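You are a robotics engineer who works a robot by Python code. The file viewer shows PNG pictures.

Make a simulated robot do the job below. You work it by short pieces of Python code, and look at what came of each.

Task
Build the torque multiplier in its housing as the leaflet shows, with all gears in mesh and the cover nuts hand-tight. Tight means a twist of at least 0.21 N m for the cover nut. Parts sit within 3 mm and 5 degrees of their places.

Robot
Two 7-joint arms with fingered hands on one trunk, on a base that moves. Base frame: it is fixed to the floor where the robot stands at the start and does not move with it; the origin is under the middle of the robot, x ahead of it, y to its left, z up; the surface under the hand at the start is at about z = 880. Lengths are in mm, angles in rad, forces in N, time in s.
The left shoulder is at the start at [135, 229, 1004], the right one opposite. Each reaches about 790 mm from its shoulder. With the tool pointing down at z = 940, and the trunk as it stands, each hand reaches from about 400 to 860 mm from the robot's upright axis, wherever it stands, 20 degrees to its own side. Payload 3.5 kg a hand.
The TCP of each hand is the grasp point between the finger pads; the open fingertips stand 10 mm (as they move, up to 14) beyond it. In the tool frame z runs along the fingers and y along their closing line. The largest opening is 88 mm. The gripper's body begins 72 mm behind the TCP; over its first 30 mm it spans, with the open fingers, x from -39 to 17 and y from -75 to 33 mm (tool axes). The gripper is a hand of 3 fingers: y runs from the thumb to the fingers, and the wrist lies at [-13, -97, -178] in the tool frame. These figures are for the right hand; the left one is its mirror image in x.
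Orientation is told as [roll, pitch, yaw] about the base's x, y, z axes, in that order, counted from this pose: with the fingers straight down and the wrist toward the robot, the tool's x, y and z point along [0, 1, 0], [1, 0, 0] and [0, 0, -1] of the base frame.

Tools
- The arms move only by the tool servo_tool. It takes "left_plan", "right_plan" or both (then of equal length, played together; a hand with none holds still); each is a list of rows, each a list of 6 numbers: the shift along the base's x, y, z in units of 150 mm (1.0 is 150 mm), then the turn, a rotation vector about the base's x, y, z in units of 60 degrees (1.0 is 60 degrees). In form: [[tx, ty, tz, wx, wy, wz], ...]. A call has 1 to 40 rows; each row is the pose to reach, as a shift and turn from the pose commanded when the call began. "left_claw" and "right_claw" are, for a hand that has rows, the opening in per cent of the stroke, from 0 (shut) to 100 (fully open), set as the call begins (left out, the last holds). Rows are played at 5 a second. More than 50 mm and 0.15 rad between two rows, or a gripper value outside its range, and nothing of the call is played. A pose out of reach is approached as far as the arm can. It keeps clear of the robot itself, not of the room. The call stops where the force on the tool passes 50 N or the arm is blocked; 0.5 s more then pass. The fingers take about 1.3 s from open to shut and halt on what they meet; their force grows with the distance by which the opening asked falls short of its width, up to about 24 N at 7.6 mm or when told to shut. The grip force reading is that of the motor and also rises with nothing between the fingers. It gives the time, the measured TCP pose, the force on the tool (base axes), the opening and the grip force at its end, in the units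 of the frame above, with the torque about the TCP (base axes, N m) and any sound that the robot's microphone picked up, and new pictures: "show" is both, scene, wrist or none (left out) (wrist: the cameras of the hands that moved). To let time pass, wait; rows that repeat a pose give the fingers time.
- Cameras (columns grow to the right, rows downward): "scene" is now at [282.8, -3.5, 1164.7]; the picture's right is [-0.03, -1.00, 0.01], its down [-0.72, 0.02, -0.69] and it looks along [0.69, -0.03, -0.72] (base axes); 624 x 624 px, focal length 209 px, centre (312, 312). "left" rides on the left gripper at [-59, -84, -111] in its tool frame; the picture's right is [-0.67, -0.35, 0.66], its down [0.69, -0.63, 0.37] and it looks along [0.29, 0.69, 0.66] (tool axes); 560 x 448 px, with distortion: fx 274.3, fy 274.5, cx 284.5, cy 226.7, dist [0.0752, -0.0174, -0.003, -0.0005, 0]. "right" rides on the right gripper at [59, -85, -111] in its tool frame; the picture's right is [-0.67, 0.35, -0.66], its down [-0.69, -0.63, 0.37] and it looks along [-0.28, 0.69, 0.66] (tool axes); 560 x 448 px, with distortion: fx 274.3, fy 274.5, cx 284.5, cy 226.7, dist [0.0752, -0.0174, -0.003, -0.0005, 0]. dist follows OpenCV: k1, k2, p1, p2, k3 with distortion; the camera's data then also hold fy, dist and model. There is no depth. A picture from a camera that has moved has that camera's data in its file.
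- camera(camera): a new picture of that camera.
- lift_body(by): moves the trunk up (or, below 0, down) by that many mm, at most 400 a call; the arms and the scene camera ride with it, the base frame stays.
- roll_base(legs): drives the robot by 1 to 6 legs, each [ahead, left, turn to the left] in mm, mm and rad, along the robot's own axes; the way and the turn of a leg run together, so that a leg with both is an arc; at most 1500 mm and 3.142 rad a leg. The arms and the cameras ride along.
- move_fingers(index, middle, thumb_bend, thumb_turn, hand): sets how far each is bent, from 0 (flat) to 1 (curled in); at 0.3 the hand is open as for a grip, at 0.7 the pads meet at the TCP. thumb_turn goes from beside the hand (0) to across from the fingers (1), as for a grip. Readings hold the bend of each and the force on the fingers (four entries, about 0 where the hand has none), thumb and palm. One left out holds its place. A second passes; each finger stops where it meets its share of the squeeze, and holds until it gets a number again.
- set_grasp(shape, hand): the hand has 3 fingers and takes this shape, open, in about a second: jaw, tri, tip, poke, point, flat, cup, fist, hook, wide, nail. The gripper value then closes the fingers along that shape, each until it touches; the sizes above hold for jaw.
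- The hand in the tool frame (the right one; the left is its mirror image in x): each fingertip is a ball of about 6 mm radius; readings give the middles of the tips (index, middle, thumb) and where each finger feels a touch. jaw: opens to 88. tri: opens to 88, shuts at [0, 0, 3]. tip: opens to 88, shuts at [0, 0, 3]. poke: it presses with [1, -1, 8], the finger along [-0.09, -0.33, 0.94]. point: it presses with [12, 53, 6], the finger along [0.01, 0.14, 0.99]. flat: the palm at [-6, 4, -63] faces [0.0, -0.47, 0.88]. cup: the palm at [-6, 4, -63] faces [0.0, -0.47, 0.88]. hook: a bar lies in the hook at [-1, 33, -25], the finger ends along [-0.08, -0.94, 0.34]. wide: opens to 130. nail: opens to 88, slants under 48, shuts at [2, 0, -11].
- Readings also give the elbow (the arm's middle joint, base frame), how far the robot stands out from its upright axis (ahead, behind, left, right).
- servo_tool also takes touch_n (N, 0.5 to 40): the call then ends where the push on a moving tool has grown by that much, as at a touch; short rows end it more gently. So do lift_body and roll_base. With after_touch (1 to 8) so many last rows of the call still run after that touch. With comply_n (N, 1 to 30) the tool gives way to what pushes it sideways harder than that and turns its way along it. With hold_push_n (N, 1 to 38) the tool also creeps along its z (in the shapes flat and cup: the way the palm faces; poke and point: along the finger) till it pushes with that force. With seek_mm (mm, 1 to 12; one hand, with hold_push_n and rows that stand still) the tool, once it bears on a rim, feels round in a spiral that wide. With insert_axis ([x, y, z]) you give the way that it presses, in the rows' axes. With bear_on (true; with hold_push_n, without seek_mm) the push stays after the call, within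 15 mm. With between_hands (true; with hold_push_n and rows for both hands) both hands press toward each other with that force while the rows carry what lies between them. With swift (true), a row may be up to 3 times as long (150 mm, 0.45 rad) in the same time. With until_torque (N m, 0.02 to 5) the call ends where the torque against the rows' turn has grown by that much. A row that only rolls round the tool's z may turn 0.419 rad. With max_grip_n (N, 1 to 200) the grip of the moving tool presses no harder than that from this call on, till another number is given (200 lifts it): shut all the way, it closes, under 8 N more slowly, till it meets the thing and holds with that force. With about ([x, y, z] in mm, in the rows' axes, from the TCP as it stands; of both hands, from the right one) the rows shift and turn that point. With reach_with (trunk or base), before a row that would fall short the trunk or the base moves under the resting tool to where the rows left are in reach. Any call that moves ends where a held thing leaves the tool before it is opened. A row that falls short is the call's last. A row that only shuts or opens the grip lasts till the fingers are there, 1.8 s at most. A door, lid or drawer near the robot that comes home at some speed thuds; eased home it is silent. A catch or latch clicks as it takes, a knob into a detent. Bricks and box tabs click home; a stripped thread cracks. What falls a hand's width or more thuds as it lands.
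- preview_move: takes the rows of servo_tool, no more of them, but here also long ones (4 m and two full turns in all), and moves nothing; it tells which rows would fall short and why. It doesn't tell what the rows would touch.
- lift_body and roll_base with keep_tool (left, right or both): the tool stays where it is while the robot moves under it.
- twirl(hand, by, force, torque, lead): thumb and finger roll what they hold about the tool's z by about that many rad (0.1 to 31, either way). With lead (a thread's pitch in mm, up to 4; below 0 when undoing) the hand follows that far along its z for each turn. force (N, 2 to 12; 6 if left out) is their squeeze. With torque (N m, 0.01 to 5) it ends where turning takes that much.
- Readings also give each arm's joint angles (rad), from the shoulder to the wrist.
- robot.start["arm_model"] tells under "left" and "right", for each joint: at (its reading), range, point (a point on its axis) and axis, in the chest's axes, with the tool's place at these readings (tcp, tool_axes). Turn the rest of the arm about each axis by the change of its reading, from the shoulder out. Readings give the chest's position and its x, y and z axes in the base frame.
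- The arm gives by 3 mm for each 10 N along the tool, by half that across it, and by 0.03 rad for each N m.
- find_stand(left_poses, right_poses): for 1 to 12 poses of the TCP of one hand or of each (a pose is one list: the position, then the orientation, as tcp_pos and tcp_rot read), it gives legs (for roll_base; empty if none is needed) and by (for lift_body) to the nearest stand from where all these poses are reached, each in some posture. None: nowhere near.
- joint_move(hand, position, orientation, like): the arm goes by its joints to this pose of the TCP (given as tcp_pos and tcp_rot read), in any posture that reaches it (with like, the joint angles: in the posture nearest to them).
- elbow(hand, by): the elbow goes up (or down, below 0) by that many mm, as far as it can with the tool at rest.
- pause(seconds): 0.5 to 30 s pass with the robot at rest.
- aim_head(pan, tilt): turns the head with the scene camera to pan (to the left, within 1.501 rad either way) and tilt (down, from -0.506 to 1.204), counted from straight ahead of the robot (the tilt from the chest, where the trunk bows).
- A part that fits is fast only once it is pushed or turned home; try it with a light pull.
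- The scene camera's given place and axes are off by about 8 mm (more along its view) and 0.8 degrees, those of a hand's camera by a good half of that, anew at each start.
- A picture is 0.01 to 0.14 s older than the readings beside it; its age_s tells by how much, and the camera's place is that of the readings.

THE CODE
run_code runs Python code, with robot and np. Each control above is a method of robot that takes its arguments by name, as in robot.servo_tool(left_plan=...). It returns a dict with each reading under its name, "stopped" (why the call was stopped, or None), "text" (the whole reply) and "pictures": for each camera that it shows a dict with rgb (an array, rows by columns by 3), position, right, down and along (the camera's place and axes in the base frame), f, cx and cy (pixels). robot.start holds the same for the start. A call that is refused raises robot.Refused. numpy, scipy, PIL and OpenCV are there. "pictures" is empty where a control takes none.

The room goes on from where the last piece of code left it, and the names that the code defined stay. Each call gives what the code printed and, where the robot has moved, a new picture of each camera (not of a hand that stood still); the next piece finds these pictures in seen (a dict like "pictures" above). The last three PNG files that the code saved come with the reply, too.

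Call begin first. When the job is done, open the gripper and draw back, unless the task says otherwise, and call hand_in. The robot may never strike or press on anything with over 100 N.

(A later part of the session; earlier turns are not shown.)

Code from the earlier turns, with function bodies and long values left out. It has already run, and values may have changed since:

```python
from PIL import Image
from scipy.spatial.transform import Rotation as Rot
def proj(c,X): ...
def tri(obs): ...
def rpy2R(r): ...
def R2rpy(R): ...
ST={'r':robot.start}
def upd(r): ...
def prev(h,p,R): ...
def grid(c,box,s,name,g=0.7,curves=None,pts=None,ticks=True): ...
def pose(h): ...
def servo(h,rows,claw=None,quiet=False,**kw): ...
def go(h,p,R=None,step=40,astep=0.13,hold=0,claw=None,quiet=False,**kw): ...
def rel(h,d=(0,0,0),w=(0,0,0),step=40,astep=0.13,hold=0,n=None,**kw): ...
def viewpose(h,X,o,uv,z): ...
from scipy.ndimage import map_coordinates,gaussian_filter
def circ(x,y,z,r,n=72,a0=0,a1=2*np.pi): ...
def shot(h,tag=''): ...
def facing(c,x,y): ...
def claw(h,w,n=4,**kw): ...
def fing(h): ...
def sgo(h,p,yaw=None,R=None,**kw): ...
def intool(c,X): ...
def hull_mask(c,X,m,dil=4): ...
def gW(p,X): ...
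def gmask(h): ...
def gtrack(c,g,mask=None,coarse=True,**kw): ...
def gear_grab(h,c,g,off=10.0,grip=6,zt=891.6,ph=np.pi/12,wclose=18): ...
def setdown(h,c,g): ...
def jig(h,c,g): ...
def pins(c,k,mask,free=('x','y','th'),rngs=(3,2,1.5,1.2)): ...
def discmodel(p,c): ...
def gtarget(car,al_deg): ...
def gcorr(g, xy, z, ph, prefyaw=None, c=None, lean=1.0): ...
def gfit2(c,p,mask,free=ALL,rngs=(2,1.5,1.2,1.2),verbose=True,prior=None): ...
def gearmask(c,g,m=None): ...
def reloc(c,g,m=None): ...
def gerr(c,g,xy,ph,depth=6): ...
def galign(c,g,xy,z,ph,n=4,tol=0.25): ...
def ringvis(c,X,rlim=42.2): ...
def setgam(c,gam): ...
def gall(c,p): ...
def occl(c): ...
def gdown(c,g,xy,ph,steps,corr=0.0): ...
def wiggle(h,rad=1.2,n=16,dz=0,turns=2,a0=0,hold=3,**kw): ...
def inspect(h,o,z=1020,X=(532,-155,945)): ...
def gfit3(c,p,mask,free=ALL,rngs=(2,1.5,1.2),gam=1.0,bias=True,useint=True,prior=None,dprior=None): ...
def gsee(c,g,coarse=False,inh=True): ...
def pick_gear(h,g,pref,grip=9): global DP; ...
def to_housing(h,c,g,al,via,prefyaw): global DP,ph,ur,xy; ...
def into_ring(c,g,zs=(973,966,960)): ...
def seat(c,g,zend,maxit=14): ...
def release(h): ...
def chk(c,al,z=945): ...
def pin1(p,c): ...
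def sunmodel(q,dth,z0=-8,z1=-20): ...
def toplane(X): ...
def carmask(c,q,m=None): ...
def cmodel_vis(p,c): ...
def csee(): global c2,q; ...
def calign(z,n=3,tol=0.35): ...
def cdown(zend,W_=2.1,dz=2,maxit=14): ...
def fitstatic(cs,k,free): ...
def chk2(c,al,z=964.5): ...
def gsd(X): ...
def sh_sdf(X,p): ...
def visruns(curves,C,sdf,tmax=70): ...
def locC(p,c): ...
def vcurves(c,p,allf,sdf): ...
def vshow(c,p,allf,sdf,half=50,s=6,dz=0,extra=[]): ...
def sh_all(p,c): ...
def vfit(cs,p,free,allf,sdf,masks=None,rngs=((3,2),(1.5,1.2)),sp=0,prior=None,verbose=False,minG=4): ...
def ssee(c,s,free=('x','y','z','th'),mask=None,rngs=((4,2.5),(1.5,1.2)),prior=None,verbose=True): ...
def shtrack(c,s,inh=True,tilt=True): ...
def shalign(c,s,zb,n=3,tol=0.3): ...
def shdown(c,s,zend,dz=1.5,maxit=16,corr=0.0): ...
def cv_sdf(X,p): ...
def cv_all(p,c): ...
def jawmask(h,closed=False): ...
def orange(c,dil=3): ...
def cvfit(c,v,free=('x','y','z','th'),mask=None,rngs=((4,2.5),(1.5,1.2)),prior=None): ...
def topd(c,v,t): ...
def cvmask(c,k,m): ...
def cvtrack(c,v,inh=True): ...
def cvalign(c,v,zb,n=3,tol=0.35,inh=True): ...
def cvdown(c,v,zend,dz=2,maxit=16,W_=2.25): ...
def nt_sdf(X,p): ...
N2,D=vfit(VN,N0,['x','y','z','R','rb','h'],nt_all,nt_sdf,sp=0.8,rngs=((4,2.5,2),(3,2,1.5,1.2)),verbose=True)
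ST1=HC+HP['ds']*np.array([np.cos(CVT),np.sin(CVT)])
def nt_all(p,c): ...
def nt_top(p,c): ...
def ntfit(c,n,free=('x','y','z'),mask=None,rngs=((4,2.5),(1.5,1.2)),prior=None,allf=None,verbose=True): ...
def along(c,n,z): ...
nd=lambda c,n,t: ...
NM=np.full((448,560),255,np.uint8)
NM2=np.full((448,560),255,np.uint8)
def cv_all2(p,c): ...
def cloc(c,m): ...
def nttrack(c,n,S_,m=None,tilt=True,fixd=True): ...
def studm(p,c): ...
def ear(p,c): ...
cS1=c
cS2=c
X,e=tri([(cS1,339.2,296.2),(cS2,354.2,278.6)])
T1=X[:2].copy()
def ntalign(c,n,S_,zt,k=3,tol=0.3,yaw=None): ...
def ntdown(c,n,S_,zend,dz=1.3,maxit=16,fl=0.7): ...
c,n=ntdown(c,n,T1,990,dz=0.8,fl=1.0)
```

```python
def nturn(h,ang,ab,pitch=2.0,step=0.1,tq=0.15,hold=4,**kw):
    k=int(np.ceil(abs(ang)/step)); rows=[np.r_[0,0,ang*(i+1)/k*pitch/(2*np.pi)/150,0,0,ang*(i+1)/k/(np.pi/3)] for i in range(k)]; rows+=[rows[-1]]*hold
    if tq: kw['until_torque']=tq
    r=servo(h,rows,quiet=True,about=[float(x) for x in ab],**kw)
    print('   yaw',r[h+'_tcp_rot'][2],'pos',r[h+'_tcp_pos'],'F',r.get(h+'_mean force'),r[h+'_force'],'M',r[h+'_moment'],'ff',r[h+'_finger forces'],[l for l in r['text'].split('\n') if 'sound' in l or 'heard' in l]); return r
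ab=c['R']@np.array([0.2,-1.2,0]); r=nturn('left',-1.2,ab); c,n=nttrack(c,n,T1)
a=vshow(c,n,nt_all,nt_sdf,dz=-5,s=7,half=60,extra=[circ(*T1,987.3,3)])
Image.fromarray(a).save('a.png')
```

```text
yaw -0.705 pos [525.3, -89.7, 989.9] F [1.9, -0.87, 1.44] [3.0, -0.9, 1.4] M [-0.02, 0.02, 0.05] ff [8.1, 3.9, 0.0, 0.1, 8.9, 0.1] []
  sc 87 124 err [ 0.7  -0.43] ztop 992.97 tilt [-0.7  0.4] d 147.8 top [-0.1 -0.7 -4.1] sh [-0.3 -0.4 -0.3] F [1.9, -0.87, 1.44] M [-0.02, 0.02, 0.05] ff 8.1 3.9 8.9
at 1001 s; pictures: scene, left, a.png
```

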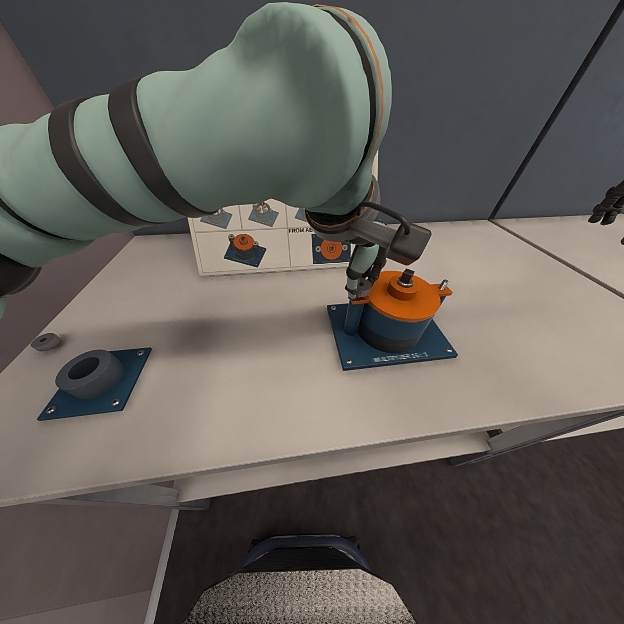

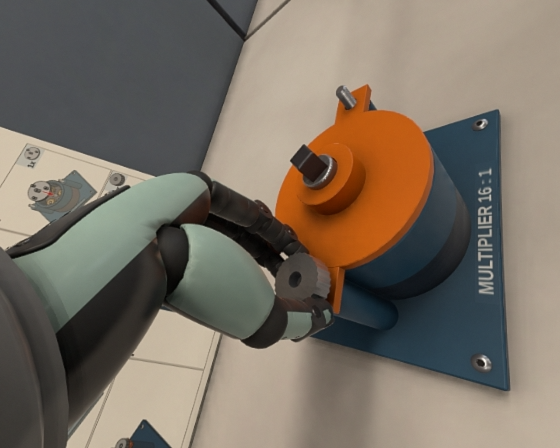

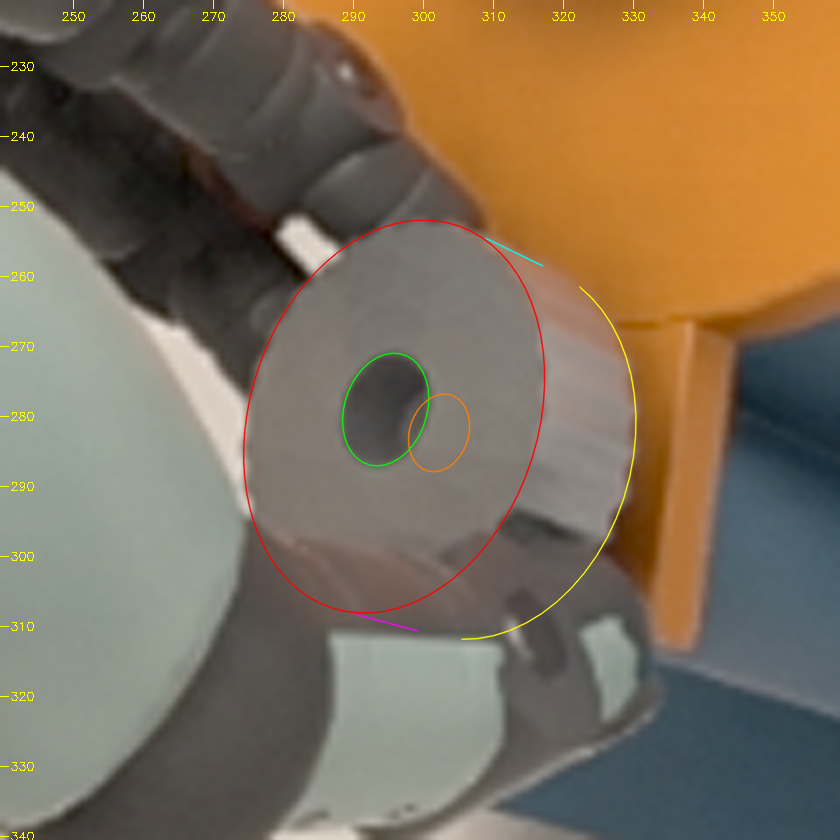

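```python
ND=146.7
rel('left',[0.5,-0.2,0],hold=3,quiet=True); c,n=nttrack(c,n,T1)
ab=c['R']@np.array([-0.3,-1.6,0]); r=nturn('left',-1.3,ab); c,n=nttrack(c,n,T1)
a=vshow(c,n,nt_all,nt_sdf,dz=-5,s=7,half=60,extra=[circ(*T1,987.3,3)])
rel('left',[0,0,1.6],n=2,hold=5,quiet=True); c,n=nttrack(c,n,T1)
rel('left',[0,0,-1.2],n=2,hold=5,quiet=True); c,n=nttrack(c,n,T1)
Image.fromarray(a).save('a.png')
```

```text
sc 86 124 err [-0.01 -0.35] ztop 993.7 tilt [-0.5  0.4] d 147.4 top [-0.5 -1.4 -4.8] sh [-0.5 -0.4 -0.3] F [0.91, 0.05, 2.04] M [-0.01, 0.03, 0.01] ff 7.6 3.1 9.9
   yaw -2.005 pos [523.7, -89.8, 989.5] F [-1.29, 0.77, 1.68] [-1.1, 0.5, 1.5] M [0.01, 0.0, 0.03] ff [7.1, 2.4, 0.1, 0.1, 8.9, 0.0] []
  sc 84 34 err [-0.49 -1.01] ztop 992.76 tilt [-0.1  1.3] d 148.3 top [ 0.2 -1.8 -4.8] sh [-0.8 -2.  -1.3] F [-1.29, 0.77, 1.68] M [0.01, 0.0, 0.03] ff 7.1 2.4 8.9
  sc 87 34 err [-0.37 -0.2 ] ztop 993.66 tilt [0.2 1.1] d 148.3 top [ 0.1 -2.  -4.7] sh [-0.7 -1.4 -1. ] F [-1.47, 0.5, -0.77] M [0.03, -0.02, 0.02] ff 7.2 2.5 9.0
  sc 84 33 err [-0.28 -0.55] ztop 993.31 tilt [-0.1  0.7] d 148.2 top [ 0.1 -1.9 -4.8] sh [-0.7 -1.6 -0.8] F [-0.87, 0.3, 1.25] M [0.01, -0.03, -0.02] ff 5.9 1.7 7.2
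at 1008 s; pictures: scene, left, a.png
```

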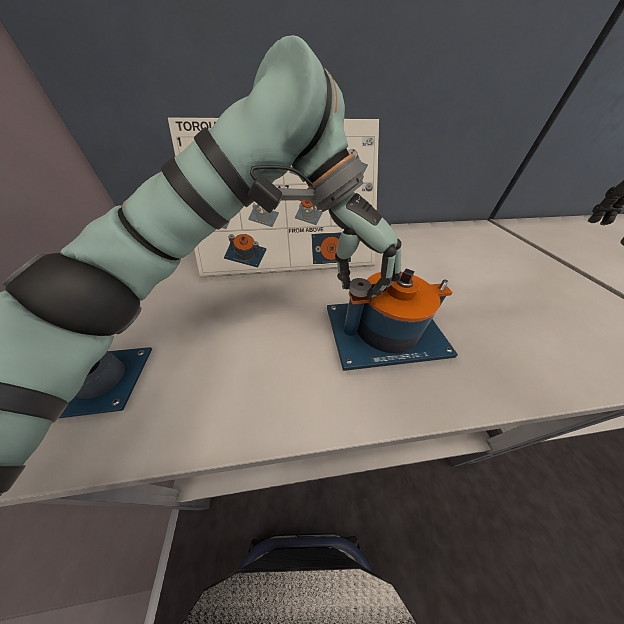

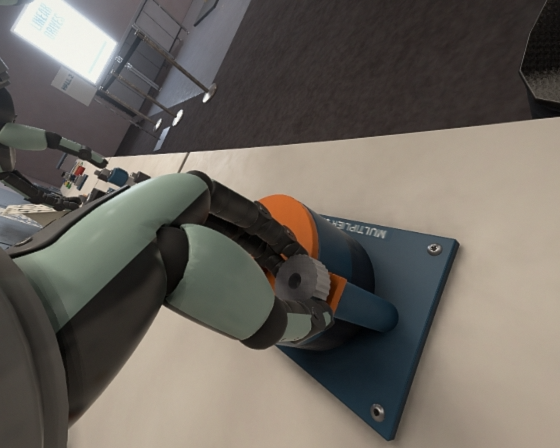

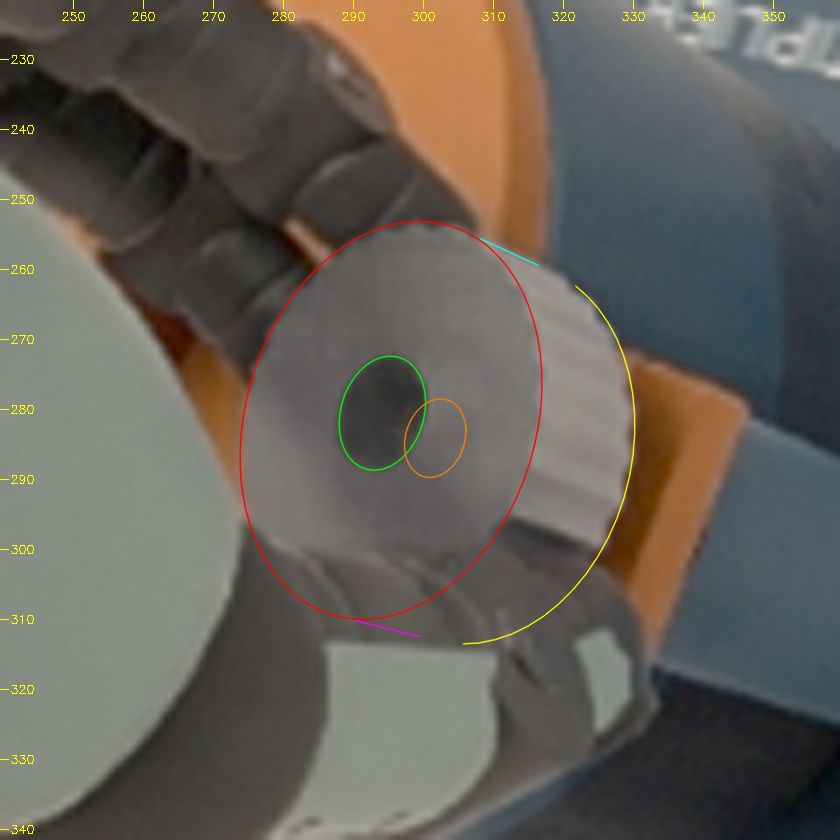

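```python
z0=pose('left')[0][2]
for dz in (1.2,1.0,1.0):
    r=rel('left',[0,0,dz],n=2,hold=5,quiet=True); c,n=nttrack(c,n,T1)
    if r['left_mean force'][2]<-2.5: break
rel('left',[0,0,z0+0.6-pose('left')[0][2]],n=3,hold=5,quiet=True); c,n=nttrack(c,n,T1)
```

```text
sc 86 34 err [-0.3  -0.21] ztop 993.69 tilt [-0.2  1.1] d 148.3 top [-0.1 -2.  -4.6] sh [-0.6 -1.4 -0.8] F [-0.88, 0.47, -0.22] M [-0.02, 0.0, -0.01] ff 5.8 1.6 6.7
  sc 86 36 err [-0.35 -0.23] ztop 993.66 tilt [0.1 1. ] d 148.4 top [-0.6 -2.1 -4.3] sh [-0.4 -1.6 -0.1] F [-1.19, 0.62, -3.36] M [0.0, 0.0, 0.01] ff 6.7 2.1 8.7
  sc 86 35 err [-0.47 -0.59] ztop 993.37 tilt [-0.3  1.1] d 149.0 top [-0.1 -2.2 -4.4] sh [-0.7 -1.6  0.1] F [-0.34, 0.4, -1.88] M [-0.01, 0.01, -0.07] ff 6.4 1.8 7.6
at 1013 s; pictures: scene
```

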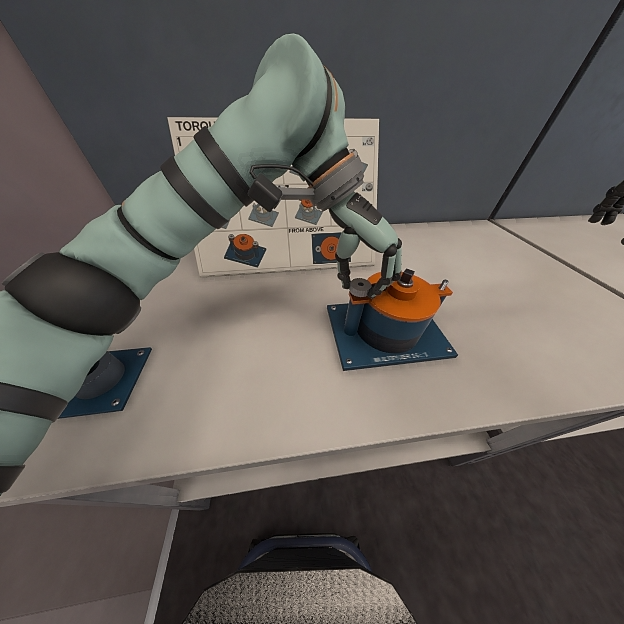

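```python
def flip(m): 
    o=np.full_like(m,255); src=m[:,::-1]; o[:444,12:]=src[4:,:548]; o[444:,:]=o[443:444,:]; return o
def nutz(h,S_,z0,show=False,m=None):
    c=shot(h); m=(NM if h=='left' else flip(NM)) if m is None else m
    k=dict(N2,x=S_[0],y=S_[1],z=z0,R=14.85,rb=4.28,h=11.3)
    c=cloc(c,hull_mask(c,gW(k,np.vstack([circ(0,0,1,16),circ(0,0,-14,16)])),m,2))
    k=ntfit(c,k,('x','y'),mask=m,verbose=False,allf=nt_all)
    C=np.array(c['position']); d=np.array([k['x'],k['y'],k['z']])-C; t=((S_-C[:2])@d[:2])/(d[:2]@d[:2]); X=C+t*d
    k.update(x=X[0],y=X[1],z=X[2]); print('  nut z',round(X[2],2),'side err',(X[:2]-S_).round(2),'sc',round(k['sc']),round(c['sc']),'tool',intool(c,X).round(1)); return c,k
def regrip(h,S_,z,y0,grip=12,tz=-3.6):
    claw(h,42,5); R=rpy2R([0,0,y0]); t=np.array([0.0,-1.2,tz])
    r=go(h,np.r_[S_,z]-R@t,R,astep=0.14,hold=3,quiet=True)
    c,k=nutz(h,S_,z); d=c['R']@(intool(c,[k['x'],k['y'],k['z']])-t)
    if np.linalg.norm(d)>0.5: rel(h,d,hold=2,quiet=True)
    claw(h,0,7,max_grip_n=grip); r=ST['r']; print('   grip F',r[h+'_mean force'],r[h+'_finger forces'],r[h+'_gripper_width'])
    return c,k,R@t
zn=993.6
for i in range(2):
    c,k,ab=regrip('left',T1,zn,0.5); zn=k['z']; r=nturn('left',-2.5,ab,pitch=1.5,step=0.12)
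    if r['stopped']: break
    zn-=0.6
Image.fromarray(vshow(c,k,nt_all,nt_sdf,dz=-5,s=7,half=60,extra=[circ(*T1,987.3,3)])).save('a.png')
```

```text
nut z 993.73 side err [ 0.05 -0.02] sc 79 106 tool [-0.1 -1.9 -3.8]
   grip F [1.67, 0.25, -0.04] [11.1, 3.2, 0.1, 0.1, 11.6, 0.0] 20.4
   yaw -1.997 pos [523.5, -90.2, 989.7] F [-0.04, 1.25, -0.16] [-1.7, 0.9, -0.2] M [0.02, -0.03, 0.02] ff [10.2, 3.5, 0.1, 0.0, 13.7, 0.0] []
  nut z 993.21 side err [ 0. -0.] sc 78 108 tool [-0.1 -1.  -4.3]
   grip F [0.23, 0.25, 0.2] [6.4, 1.9, 0.0, 0.1, 8.1, 0.1] 22.9
   yaw -2.009 pos [523.9, -91.1, 989.6] F [-2.25, 2.64, 0.27] [-2.8, 3.1, -1.3] M [0.01, -0.02, 0.05] ff [7.9, 2.6, 0.1, 0.1, 11.4, 0.0] []
at 1042 s; pictures: scene, a.png
```

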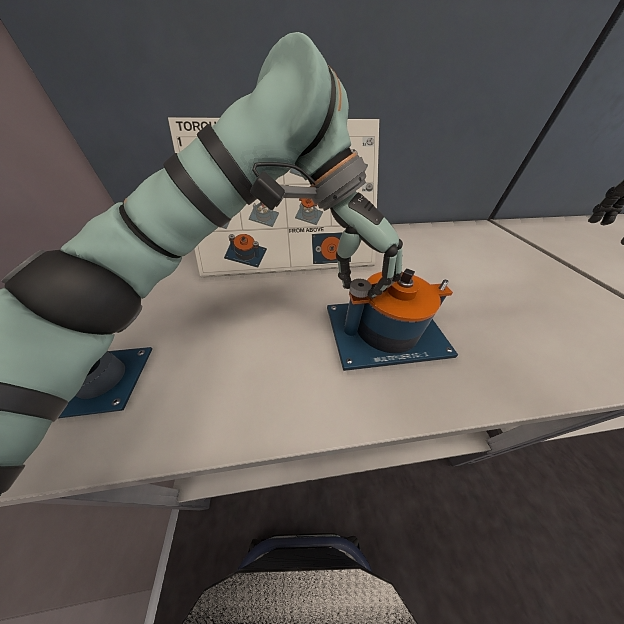

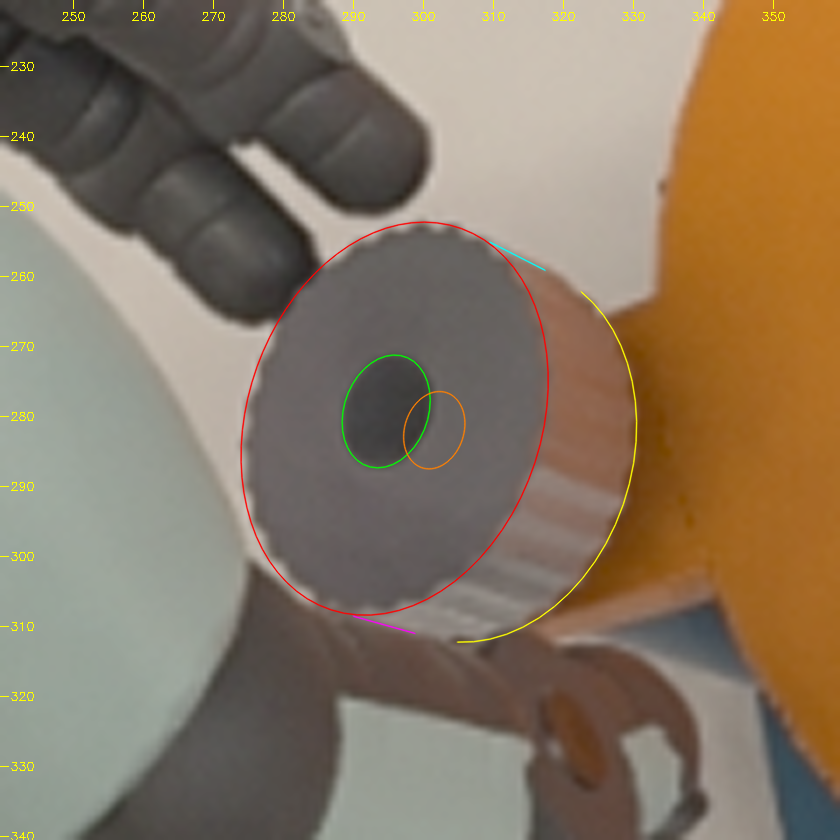

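```python
for i in range(6):
    c,k,ab=regrip('left',T1,zn,0.5); zn=k['z']; r=nturn('left',-2.5,ab,pitch=1.25,step=0.12)
    if r['stopped']: break
    zn-=0.5
Image.fromarray(vshow(c,k,nt_all,nt_sdf,dz=-5,s=7,half=60,extra=[circ(*T1,987.3,3)])).save('a.png')
```

```text
nut z 992.73 side err [ 0.06 -0.03] sc 81 107 tool [-0.6 -1.1 -4.2]
   grip F [-0.43, 0.15, 0.08] [7.8, 2.5, 0.0, 0.0, 11.0, 0.0] 22.3
   yaw -1.999 pos [523.6, -91.4, 987.9] F [2.21, 1.98, 0.15] [2.1, 2.5, 1.1] M [0.06, -0.04, 0.02] ff [7.6, 1.8, 0.0, 0.0, 11.9, 0.0] []
  nut z 992.35 side err [ 0.09 -0.04] sc 86 106 tool [-1.5 -0.6 -3. ]
   grip F [0.36, -0.05, -0.03] [7.4, 3.8, 0.0, 0.0, 10.5, 0.0] 21.9
   yaw -2.0 pos [523.0, -90.7, 987.6] F [-0.77, 1.78, 1.04] [-1.1, 0.4, 1.9] M [0.03, -0.02, 0.05] ff [8.8, 3.5, 0.0, 0.0, 12.8, 0.1] []
  nut z 991.77 side err [ 0.01 -0.01] sc 79 104 tool [-0.2 -2.4 -2.8]
   grip F [-0.2, -0.14, -0.1] [7.8, 3.7, 0.1, 0.1, 12.2, 0.1] 21.1
   yaw -2.004 pos [524.8, -90.9, 987.5] F [0.52, 3.37, 2.01] [0.8, 2.6, 1.8] M [0.05, -0.02, 0.0] ff [7.6, 3.2, 0.0, 0.1, 13.4, 0.0] []
  nut z 991.29 side err [ 0.04 -0.02] sc 79 105 tool [-0.1 -0.8 -3.4]
   grip F [1.4, 0.73, -0.01] [9.4, 3.2, 0.1, 0.1, 11.0, 0.0] 19.2
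   yaw -2.0 pos [523.8, -91.0, 987.0] F [1.61, 0.16, 1.51] [1.9, -0.1, 1.4] M [0.02, 0.03, 0.02] ff [9.0, 3.5, 0.0, 0.0, 12.3, 0.1] []
  nut z 990.82 side err [-0.01  0.  ] sc 78 104 tool [-0.6 -1.3 -3.6]
   grip F [0.54, 0.28, 0.14] [5.1, 2.3, 0.1, 0.0, 6.5, 0.0] 22.9
   yaw -1.997 pos [524.2, -90.1, 986.7] F [2.53, -0.24, -0.03] [2.3, 0.3, 0.3] M [-0.01, -0.02, 0.02] ff [7.1, 3.0, 0.0, 0.0, 10.7, 0.0] []
  nut z 990.25 side err [-0.03  0.01] sc 73 104 tool [-0.6 -1.4 -3. ]
   grip F [0.9, 0.35, 0.18] [9.1, 3.4, 0.0, 0.1, 10.6, 0.0] 22.4
   yaw -2.0 pos [524.2, -90.0, 986.1] F [1.75, 1.06, -0.12] [1.8, 1.5, 0.4] M [-0.04, 0.0, -0.02] ff [7.6, 3.6, 0.0, 0.0, 11.7, 0.1] []
at 1129 s; pictures: scene, left, a.png
```

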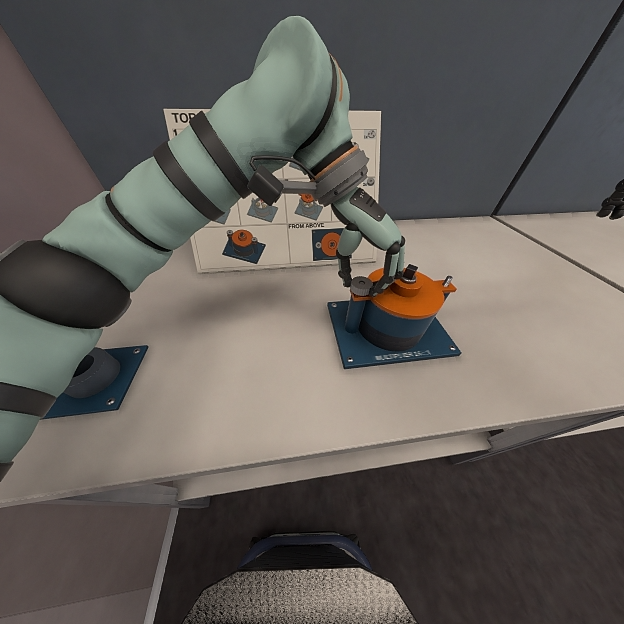

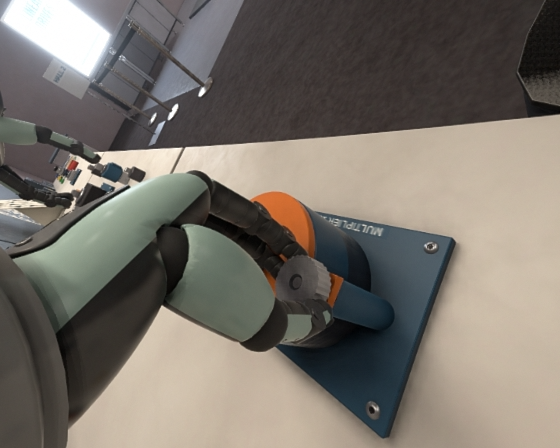

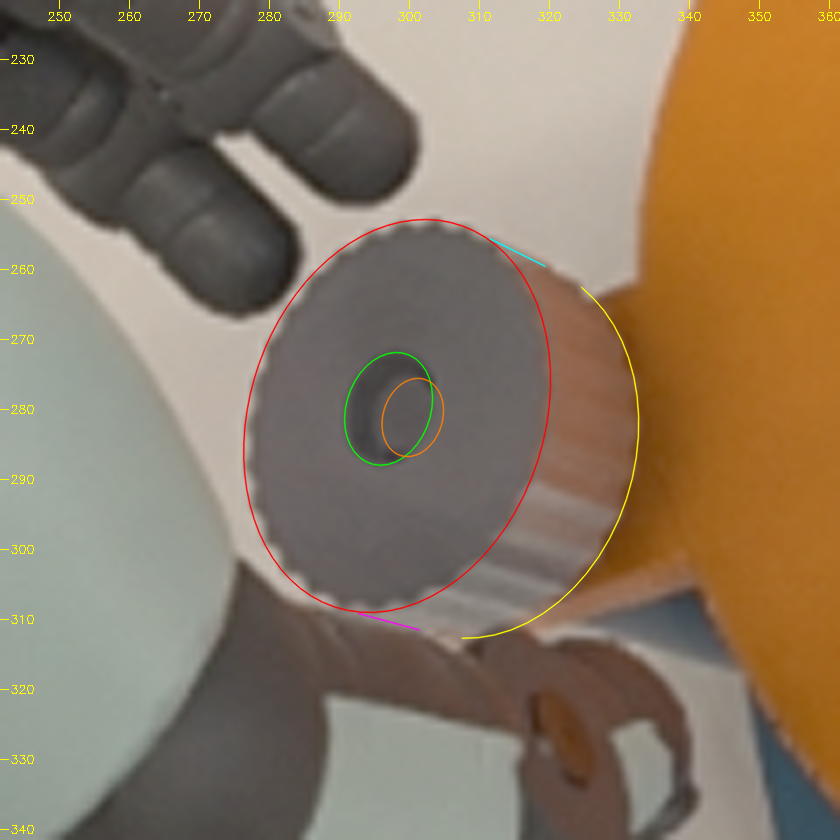

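```python
for i in range(6):
    c,k,ab=regrip('left',T1,zn,0.5,tz=-2.4); zn=k['z']; r=nturn('left',-2.5,ab,pitch=1.25,step=0.075,tq=0.14)
    if r['stopped']: break
    zn-=0.5
Image.fromarray(vshow(c,k,nt_all,nt_sdf,dz=-5,s=7,half=60,extra=[circ(*T1,987.3,3)])).save('a.png')
```

```text
nut z 989.75 side err [-0.02  0.01] sc 71 103 tool [-0.3 -0.4 -2.4]
   grip F [0.75, 0.15, 0.21] [6.1, 2.4, 0.0, 0.1, 7.6, 0.0] 23.0
   yaw -2.005 pos [524.3, -90.0, 986.7] F [-1.51, 3.34, -0.25] [-2.1, 3.6, -0.2] M [0.02, -0.01, 0.0] ff [7.5, 2.3, 0.1, 0.0, 11.8, 0.0] []
  nut z 989.36 side err [ 0.02 -0.01] sc 71 102 tool [ 0.6 -1.2 -2.3]
   grip F [-0.58, 0.16, 0.2] [5.8, 2.8, 0.0, 0.0, 9.8, 0.0] 23.0
left t 1165.2 pos [524.2, -88.1, 985.8] rot [0.009, -0.004, -1.977] F [-0.9, 1.5, 1.6] M [0.01, 0.0, 0.13] w 22.8 gf 11.4 stop stopped in row 35 (left hand): the torque grew by the amount asked; the commanded pose is now the measured one
   yaw -1.977 pos [524.2, -88.1, 985.8] F None [-0.9, 1.5, 1.6] M [0.01, 0.0, 0.13] ff [6.2, 4.9, 0.0, 0.0, 11.8, 0.0] []
at 1165 s; pictures: scene, a.png
```

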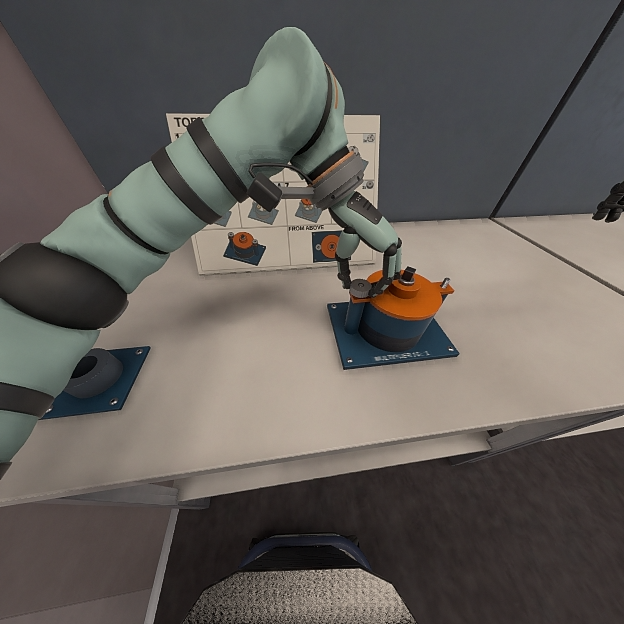

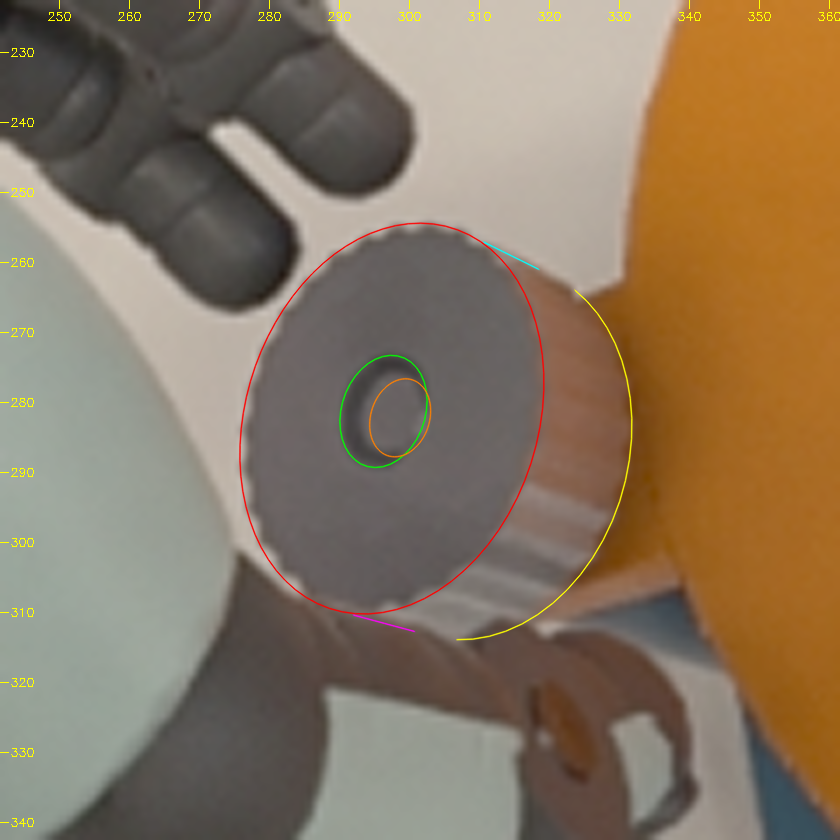

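```python
def mz(h,k=5):
    M=[];F=[];snd=[]
    for i in range(k):
        r=upd(robot.pause(seconds=0.5)); M.append(r[h+'_moment']); F.append(r[h+'_mean force']); snd+=[l for l in r['text'].split('\n') if 'sound' in l or 'heard' in l]
    return np.mean(M,0),np.mean(F,0),snd
def tighten(h,ab,target=0.28,step=0.05,maxit=14,base=0):
    for i in range(maxit):
        r=servo(h,[np.r_[0,0,0,0,0,-step*s_/(np.pi/3)] for s_ in(0.34,0.67,1,1)],quiet=True,about=[float(x) for x in ab]); snd=[l for l in r['text'].split('\n') if 'sound' in l or 'heard' in l]
        M,F,s2=mz(h,4); r=ST['r']; tq=M[2]-np.cross(ab/1000,F)[2]-base
        print('  yaw',r[h+'_tcp_rot'][2],'torque',round(tq,3),'M',M.round(2),'F',F.round(1),'ff',r[h+'_finger forces'],'w',r[h+'_gripper_width'],snd+s2)
        if tq>target or r['stopped']: break
    return tq
c,k,ab=regrip('left',T1,988.9,-0.2,grip=18,tz=-2.6); kA=k; cA=c
print(mz('left',6)); fing('left')
tq=tighten('left',ab,0.24,0.05,8)
c=shot('left'); Image.fromarray(np.hstack([vshow(cA,kA,nt_all,nt_sdf,dz=-5,s=7,half=55),grid(c,(245,225,355,335),7,None,0.6)])).save('a.png')
```

```text
nut z 988.7 side err [ 0.17 -0.37] sc 65 129 tool [ 0.8 -2.1 -2.6]
   grip F [-0.76, 0.35, 0.29] [9.7, 5.6, 0.0, 0.0, 17.6, 0.0] 21.1
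(array([-0.  , -0.02, -0.04]), array([-1.17,  0.96,  0.07]), [])
  tips [[-5.7, 17.3, 2.8], [9.0, 17.0, 3.1], [-0.1, -17.3, 2.1]] ff [10.0, 5.5, 0.0, 0.1, 17.5, 0.0] w 21.1 gf 17.8 meanF [-1.17, 0.98, 0.05]
  yaw -0.25 torque -0.022 M [-0.   -0.01 -0.02] F [-1.4  0.4 -0.1] ff [10.9, 6.0, 0.0, 0.0, 16.9, 0.1] w 20.3 []
  yaw -0.298 torque 0.088 M [0.02 0.01 0.09] F [-1.3  0.5 -0.1] ff [11.2, 6.8, 0.0, 0.1, 17.7, 0.0] w 20.4 []
  yaw -0.348 torque 0.142 M [0.01 0.03 0.14] F [-2. -0. -0.] ff [10.6, 7.0, 0.1, 0.1, 18.3, 0.1] w 20.5 []
  yaw -0.393 torque 0.177 M [-0.01  0.02  0.18] F [-2.   0.2 -0.1] ff [10.5, 7.3, 0.0, 0.1, 18.3, 0.1] w 20.5 []
  yaw -0.441 torque 0.16 M [0.02 0.02 0.16] F [-1.6  0.3  0.1] ff [10.0, 7.3, 0.0, 0.0, 17.8, 0.0] w 20.8 []
  yaw -0.491 torque 0.192 M [0.   0.01 0.19] F [-1.7  0.1  0.1] ff [10.0, 7.3, 0.0, 0.0, 17.8, 0.0] w 20.9 []
  yaw -0.54 torque 0.202 M [0.   0.01 0.2 ] F [-2.2  0.1  0.1] ff [9.7, 7.2, 0.0, 0.0, 17.7, 0.0] w 20.9 []
  yaw -0.596 torque 0.199 M [0.   0.01 0.2 ] F [-4.6 -0.  -0. ] ff [9.7, 6.4, 0.1, 0.1, 18.9, 0.0] w 20.9 []
at 1201 s; pictures: scene, left, a.png
```

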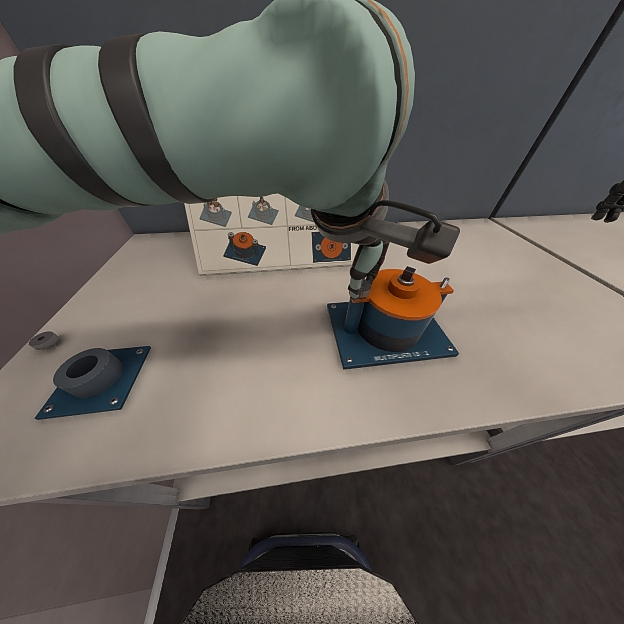

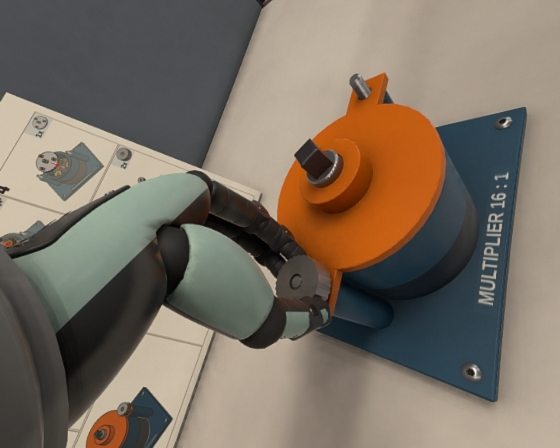

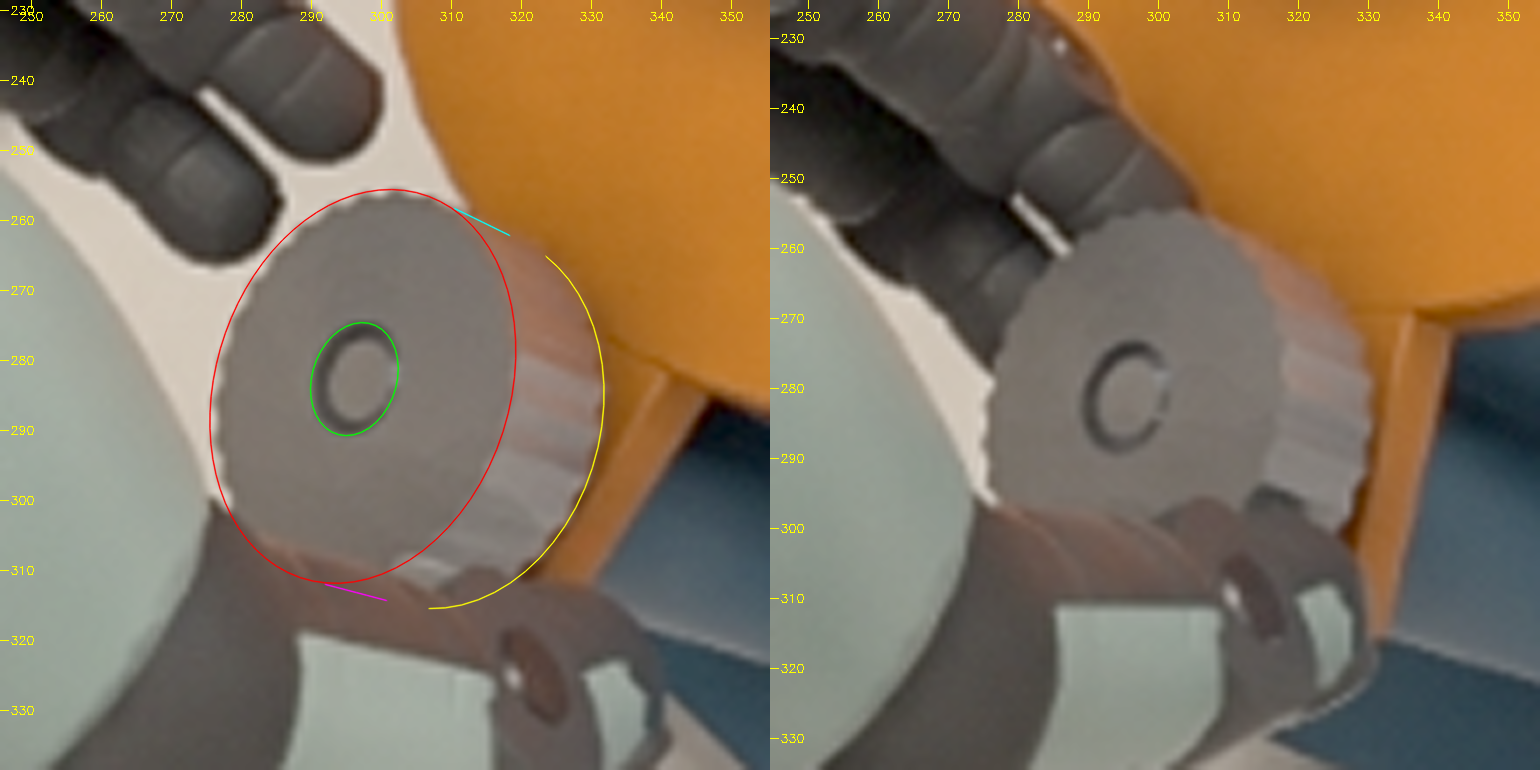

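```python
def knurl(c,k):
    # brightness along the knurled side, against the nut's own angle in the base frame
    a0=facing(c,k['x'],k['y']); a=a0+np.radians(np.arange(-5,70,0.5))*(1 if c['hand']=='left' else -1); G=c['rgb'].astype(float).mean(2); out=[]
    for dz in(3,4.5,6,7.5,9):
        u=proj(c,np.c_[k['x']+14.7*np.cos(a),k['y']+14.7*np.sin(a),np.full(len(a),k['z']-dz)]); out.append(map_coordinates(G,[u[:,1],u[:,0]],order=3))
    s_=np.mean(out,0); return a,s_-gaussian_filter(s_,12)
def kph(c,k,N):
    a,s_=knurl(c,k); w=np.hanning(len(a)); z=(s_*w*np.exp(-1j*N*a)).sum()/w.sum(); return -np.angle(z)/N,abs(z)
print([(N,round(kph(cA,kA,N)[1],2)) for N in range(20,42,2)])
def nutnow(h,k):
    c=shot(h); m=NM2 if h=='left' else flip(NM2); k=ntfit(c,k,('x','y'),mask=m,verbose=False,allf=nt_all); return c,k
rel('left',[-0.8,0,0],hold=2,quiet=True)
ims=[]
for i in range(5):
    c,k=nutnow('left',kA); print([(N,np.round(kph(c,k,N),3)) for N in(28,30,32)]); ims.append(grid(c,(270,245,340,315),4,None,0.6))
    tq=tighten('left',ab,0.3,0.06,1)
    if tq>0.27: break
Image.fromarray(np.hstack(ims)).save('a.png')
```

```text
[(20, np.float64(0.95)), (22, np.float64(1.13)), (24, np.float64(1.27)), (26, np.float64(1.3)), (28, np.float64(1.19)), (30, np.float64(1.04)), (32, np.float64(0.93)), (34, np.float64(0.89)), (36, np.float64(0.84)), (38, np.float64(0.76)), (40, np.float64(0.67))]
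[(28, array([0.08, 0.8 ])), (30, array([-0.1 ,  0.74])), (32, array([-0.06,  0.7 ]))]
  yaw -0.653 torque 0.207 M [-0.01  0.01  0.21] F [-1.6  0.2  0.1] ff [10.0, 7.5, 0.0, 0.0, 18.0, 0.0] w 20.9 []
[(28, array([0.05, 0.88])), (30, array([0.08, 0.81])), (32, array([-0.09,  0.68]))]
  yaw -0.71 torque 0.222 M [-0.01  0.02  0.22] F [-1.8  0.1 -0.2] ff [10.2, 7.3, 0.0, 0.0, 17.8, 0.1] w 20.9 []
[(28, array([0.02, 0.81])), (30, array([0.05, 0.74])), (32, array([0.07, 0.58]))]
  yaw -0.771 torque 0.224 M [-0.03 -0.02  0.22] F [-2.2  1.4 -0. ] ff [8.8, 5.8, 0.0, 0.0, 17.9, 0.1] w 20.1 []
[(28, array([-0.02,  0.5 ])), (30, array([0.01, 0.49])), (32, array([0.03, 0.38]))]
  yaw -0.833 torque 0.239 M [-0.02 -0.01  0.24] F [-2.7  2.1  0.2] ff [10.2, 6.7, 0.0, 0.1, 18.4, 0.0] w 19.9 []
[(28, array([-0.06,  0.65])), (30, array([-0.03,  0.67])), (32, array([-0.01,  0.57]))]
  yaw -0.895 torque 0.277 M [-0.03 -0.04  0.28] F [-1.5 -0.  -0.1] ff [11.2, 7.6, 0.0, 0.1, 18.2, 0.1] w 19.8 []
at 1217 s; pictures: scene, left, a.png
```

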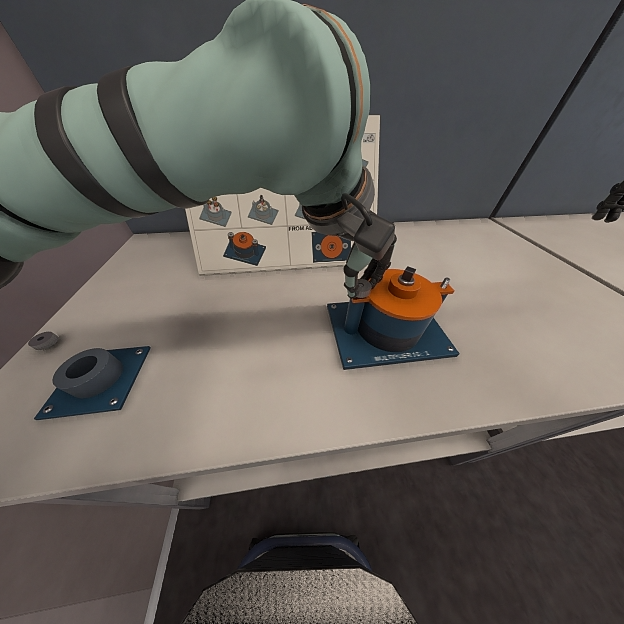

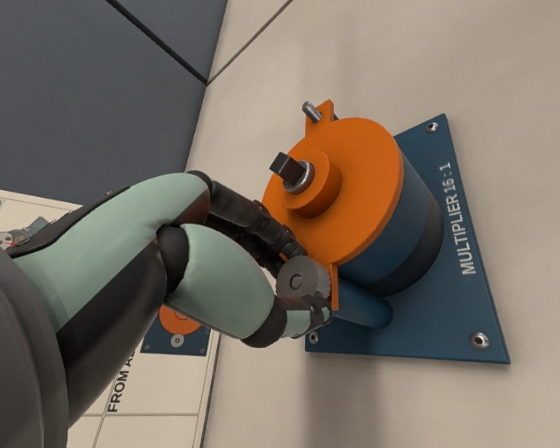

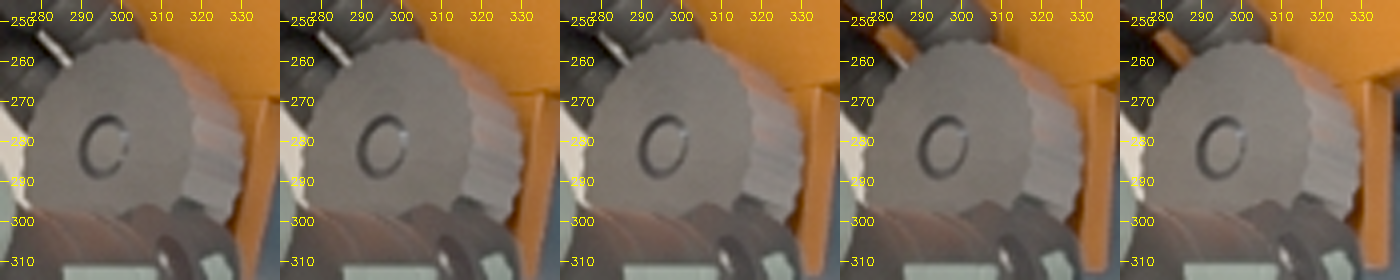

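```python
for i in range(4):
    tq=tighten('left',ab,0.3,0.06,1); c,k=nutnow('left',kA); print([(N,np.round(kph(c,k,N),3)) for N in(28,30)])
    if tq>0.295: break
M1=mz('left',10); print(M1)
claw('left',44,6); print(mz('left',10)); fing('left')
```

```text
yaw -0.95 torque 0.283 M [-0.02 -0.03  0.28] F [-1.4  1.   0.1] ff [10.6, 9.8, 0.1, 0.0, 19.3, 0.0] w 20.3 []
[(28, array([0.07, 0.34])), (30, array([0.08, 0.2 ]))]
  yaw -1.013 torque 0.295 M [-0.02 -0.02  0.29] F [-1.9  2.7  0.1] ff [9.4, 7.2, 0.1, 0.0, 18.0, 0.0] w 19.7 []
[(28, array([-0.02,  0.43])), (30, array([-0.01,  0.2 ]))]
(array([0.  , 0.  , 0.18]), array([-2.38,  2.28, -0.03]), [])
(array([0.01, 0.  , 0.  ]), array([-0.03, -0.09, -0.02]), [])
  tips [[-5.6, 25.7, 2.9], [8.2, 27.6, 2.6], [1.0, -29.0, 2.2]] ff [0.0, 0.0, 0.0, 0.0, 0.1, 0.1] w 43.5 gf 0.1 meanF [-0.05, 0.41, -0.1]
at 1236 s; pictures: scene, left
```

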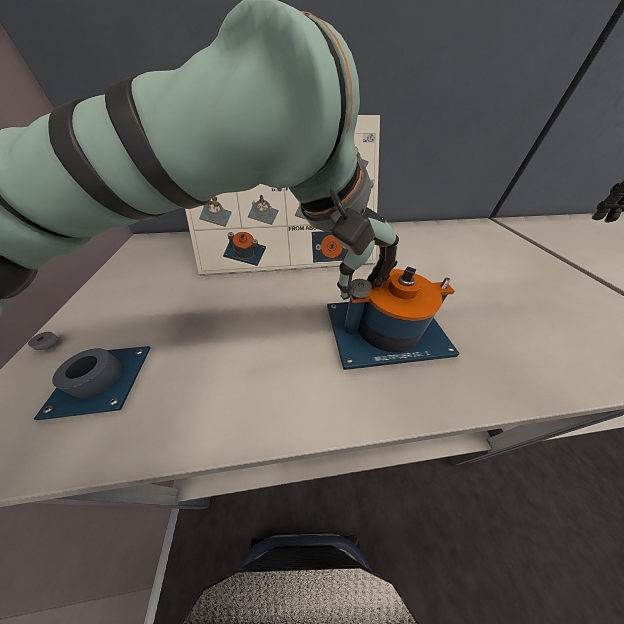

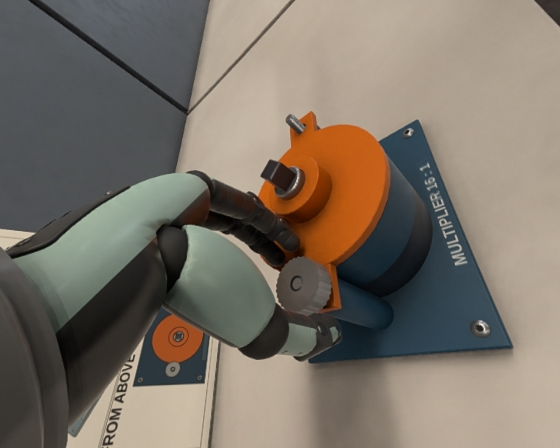

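```python
NUTS=[ST1]
rel('left',[0,0,30],step=6,touch_n=3,quiet=True); rel('left',[0,0,30],quiet=True)
go('left',[510,380,1010],[0,0,-0.3],quiet=True)
VN=[]
for yw in (0.3,-0.6):
    p_,R_=viewpose('left',(515,425,895),[0,0,yw],(365,265),945); t=prev('left',p_,R_).split('\n')[0][:200]; print(p_,t)
    if t.startswith('every'):
        go('left',p_,R_,hold=2,quiet=True); VN.append(shot('left'))
Image.fromarray(np.hstack([grid(c,(300,200,440,340),5,None,0.6) for c in VN])).save('a.png')
```

```text
[498.73 444.21 945.  ] every row is in reach
[519.93 449.68 945.  ] every row is in reach
at 1246 s; pictures: scene, left, a.png
```

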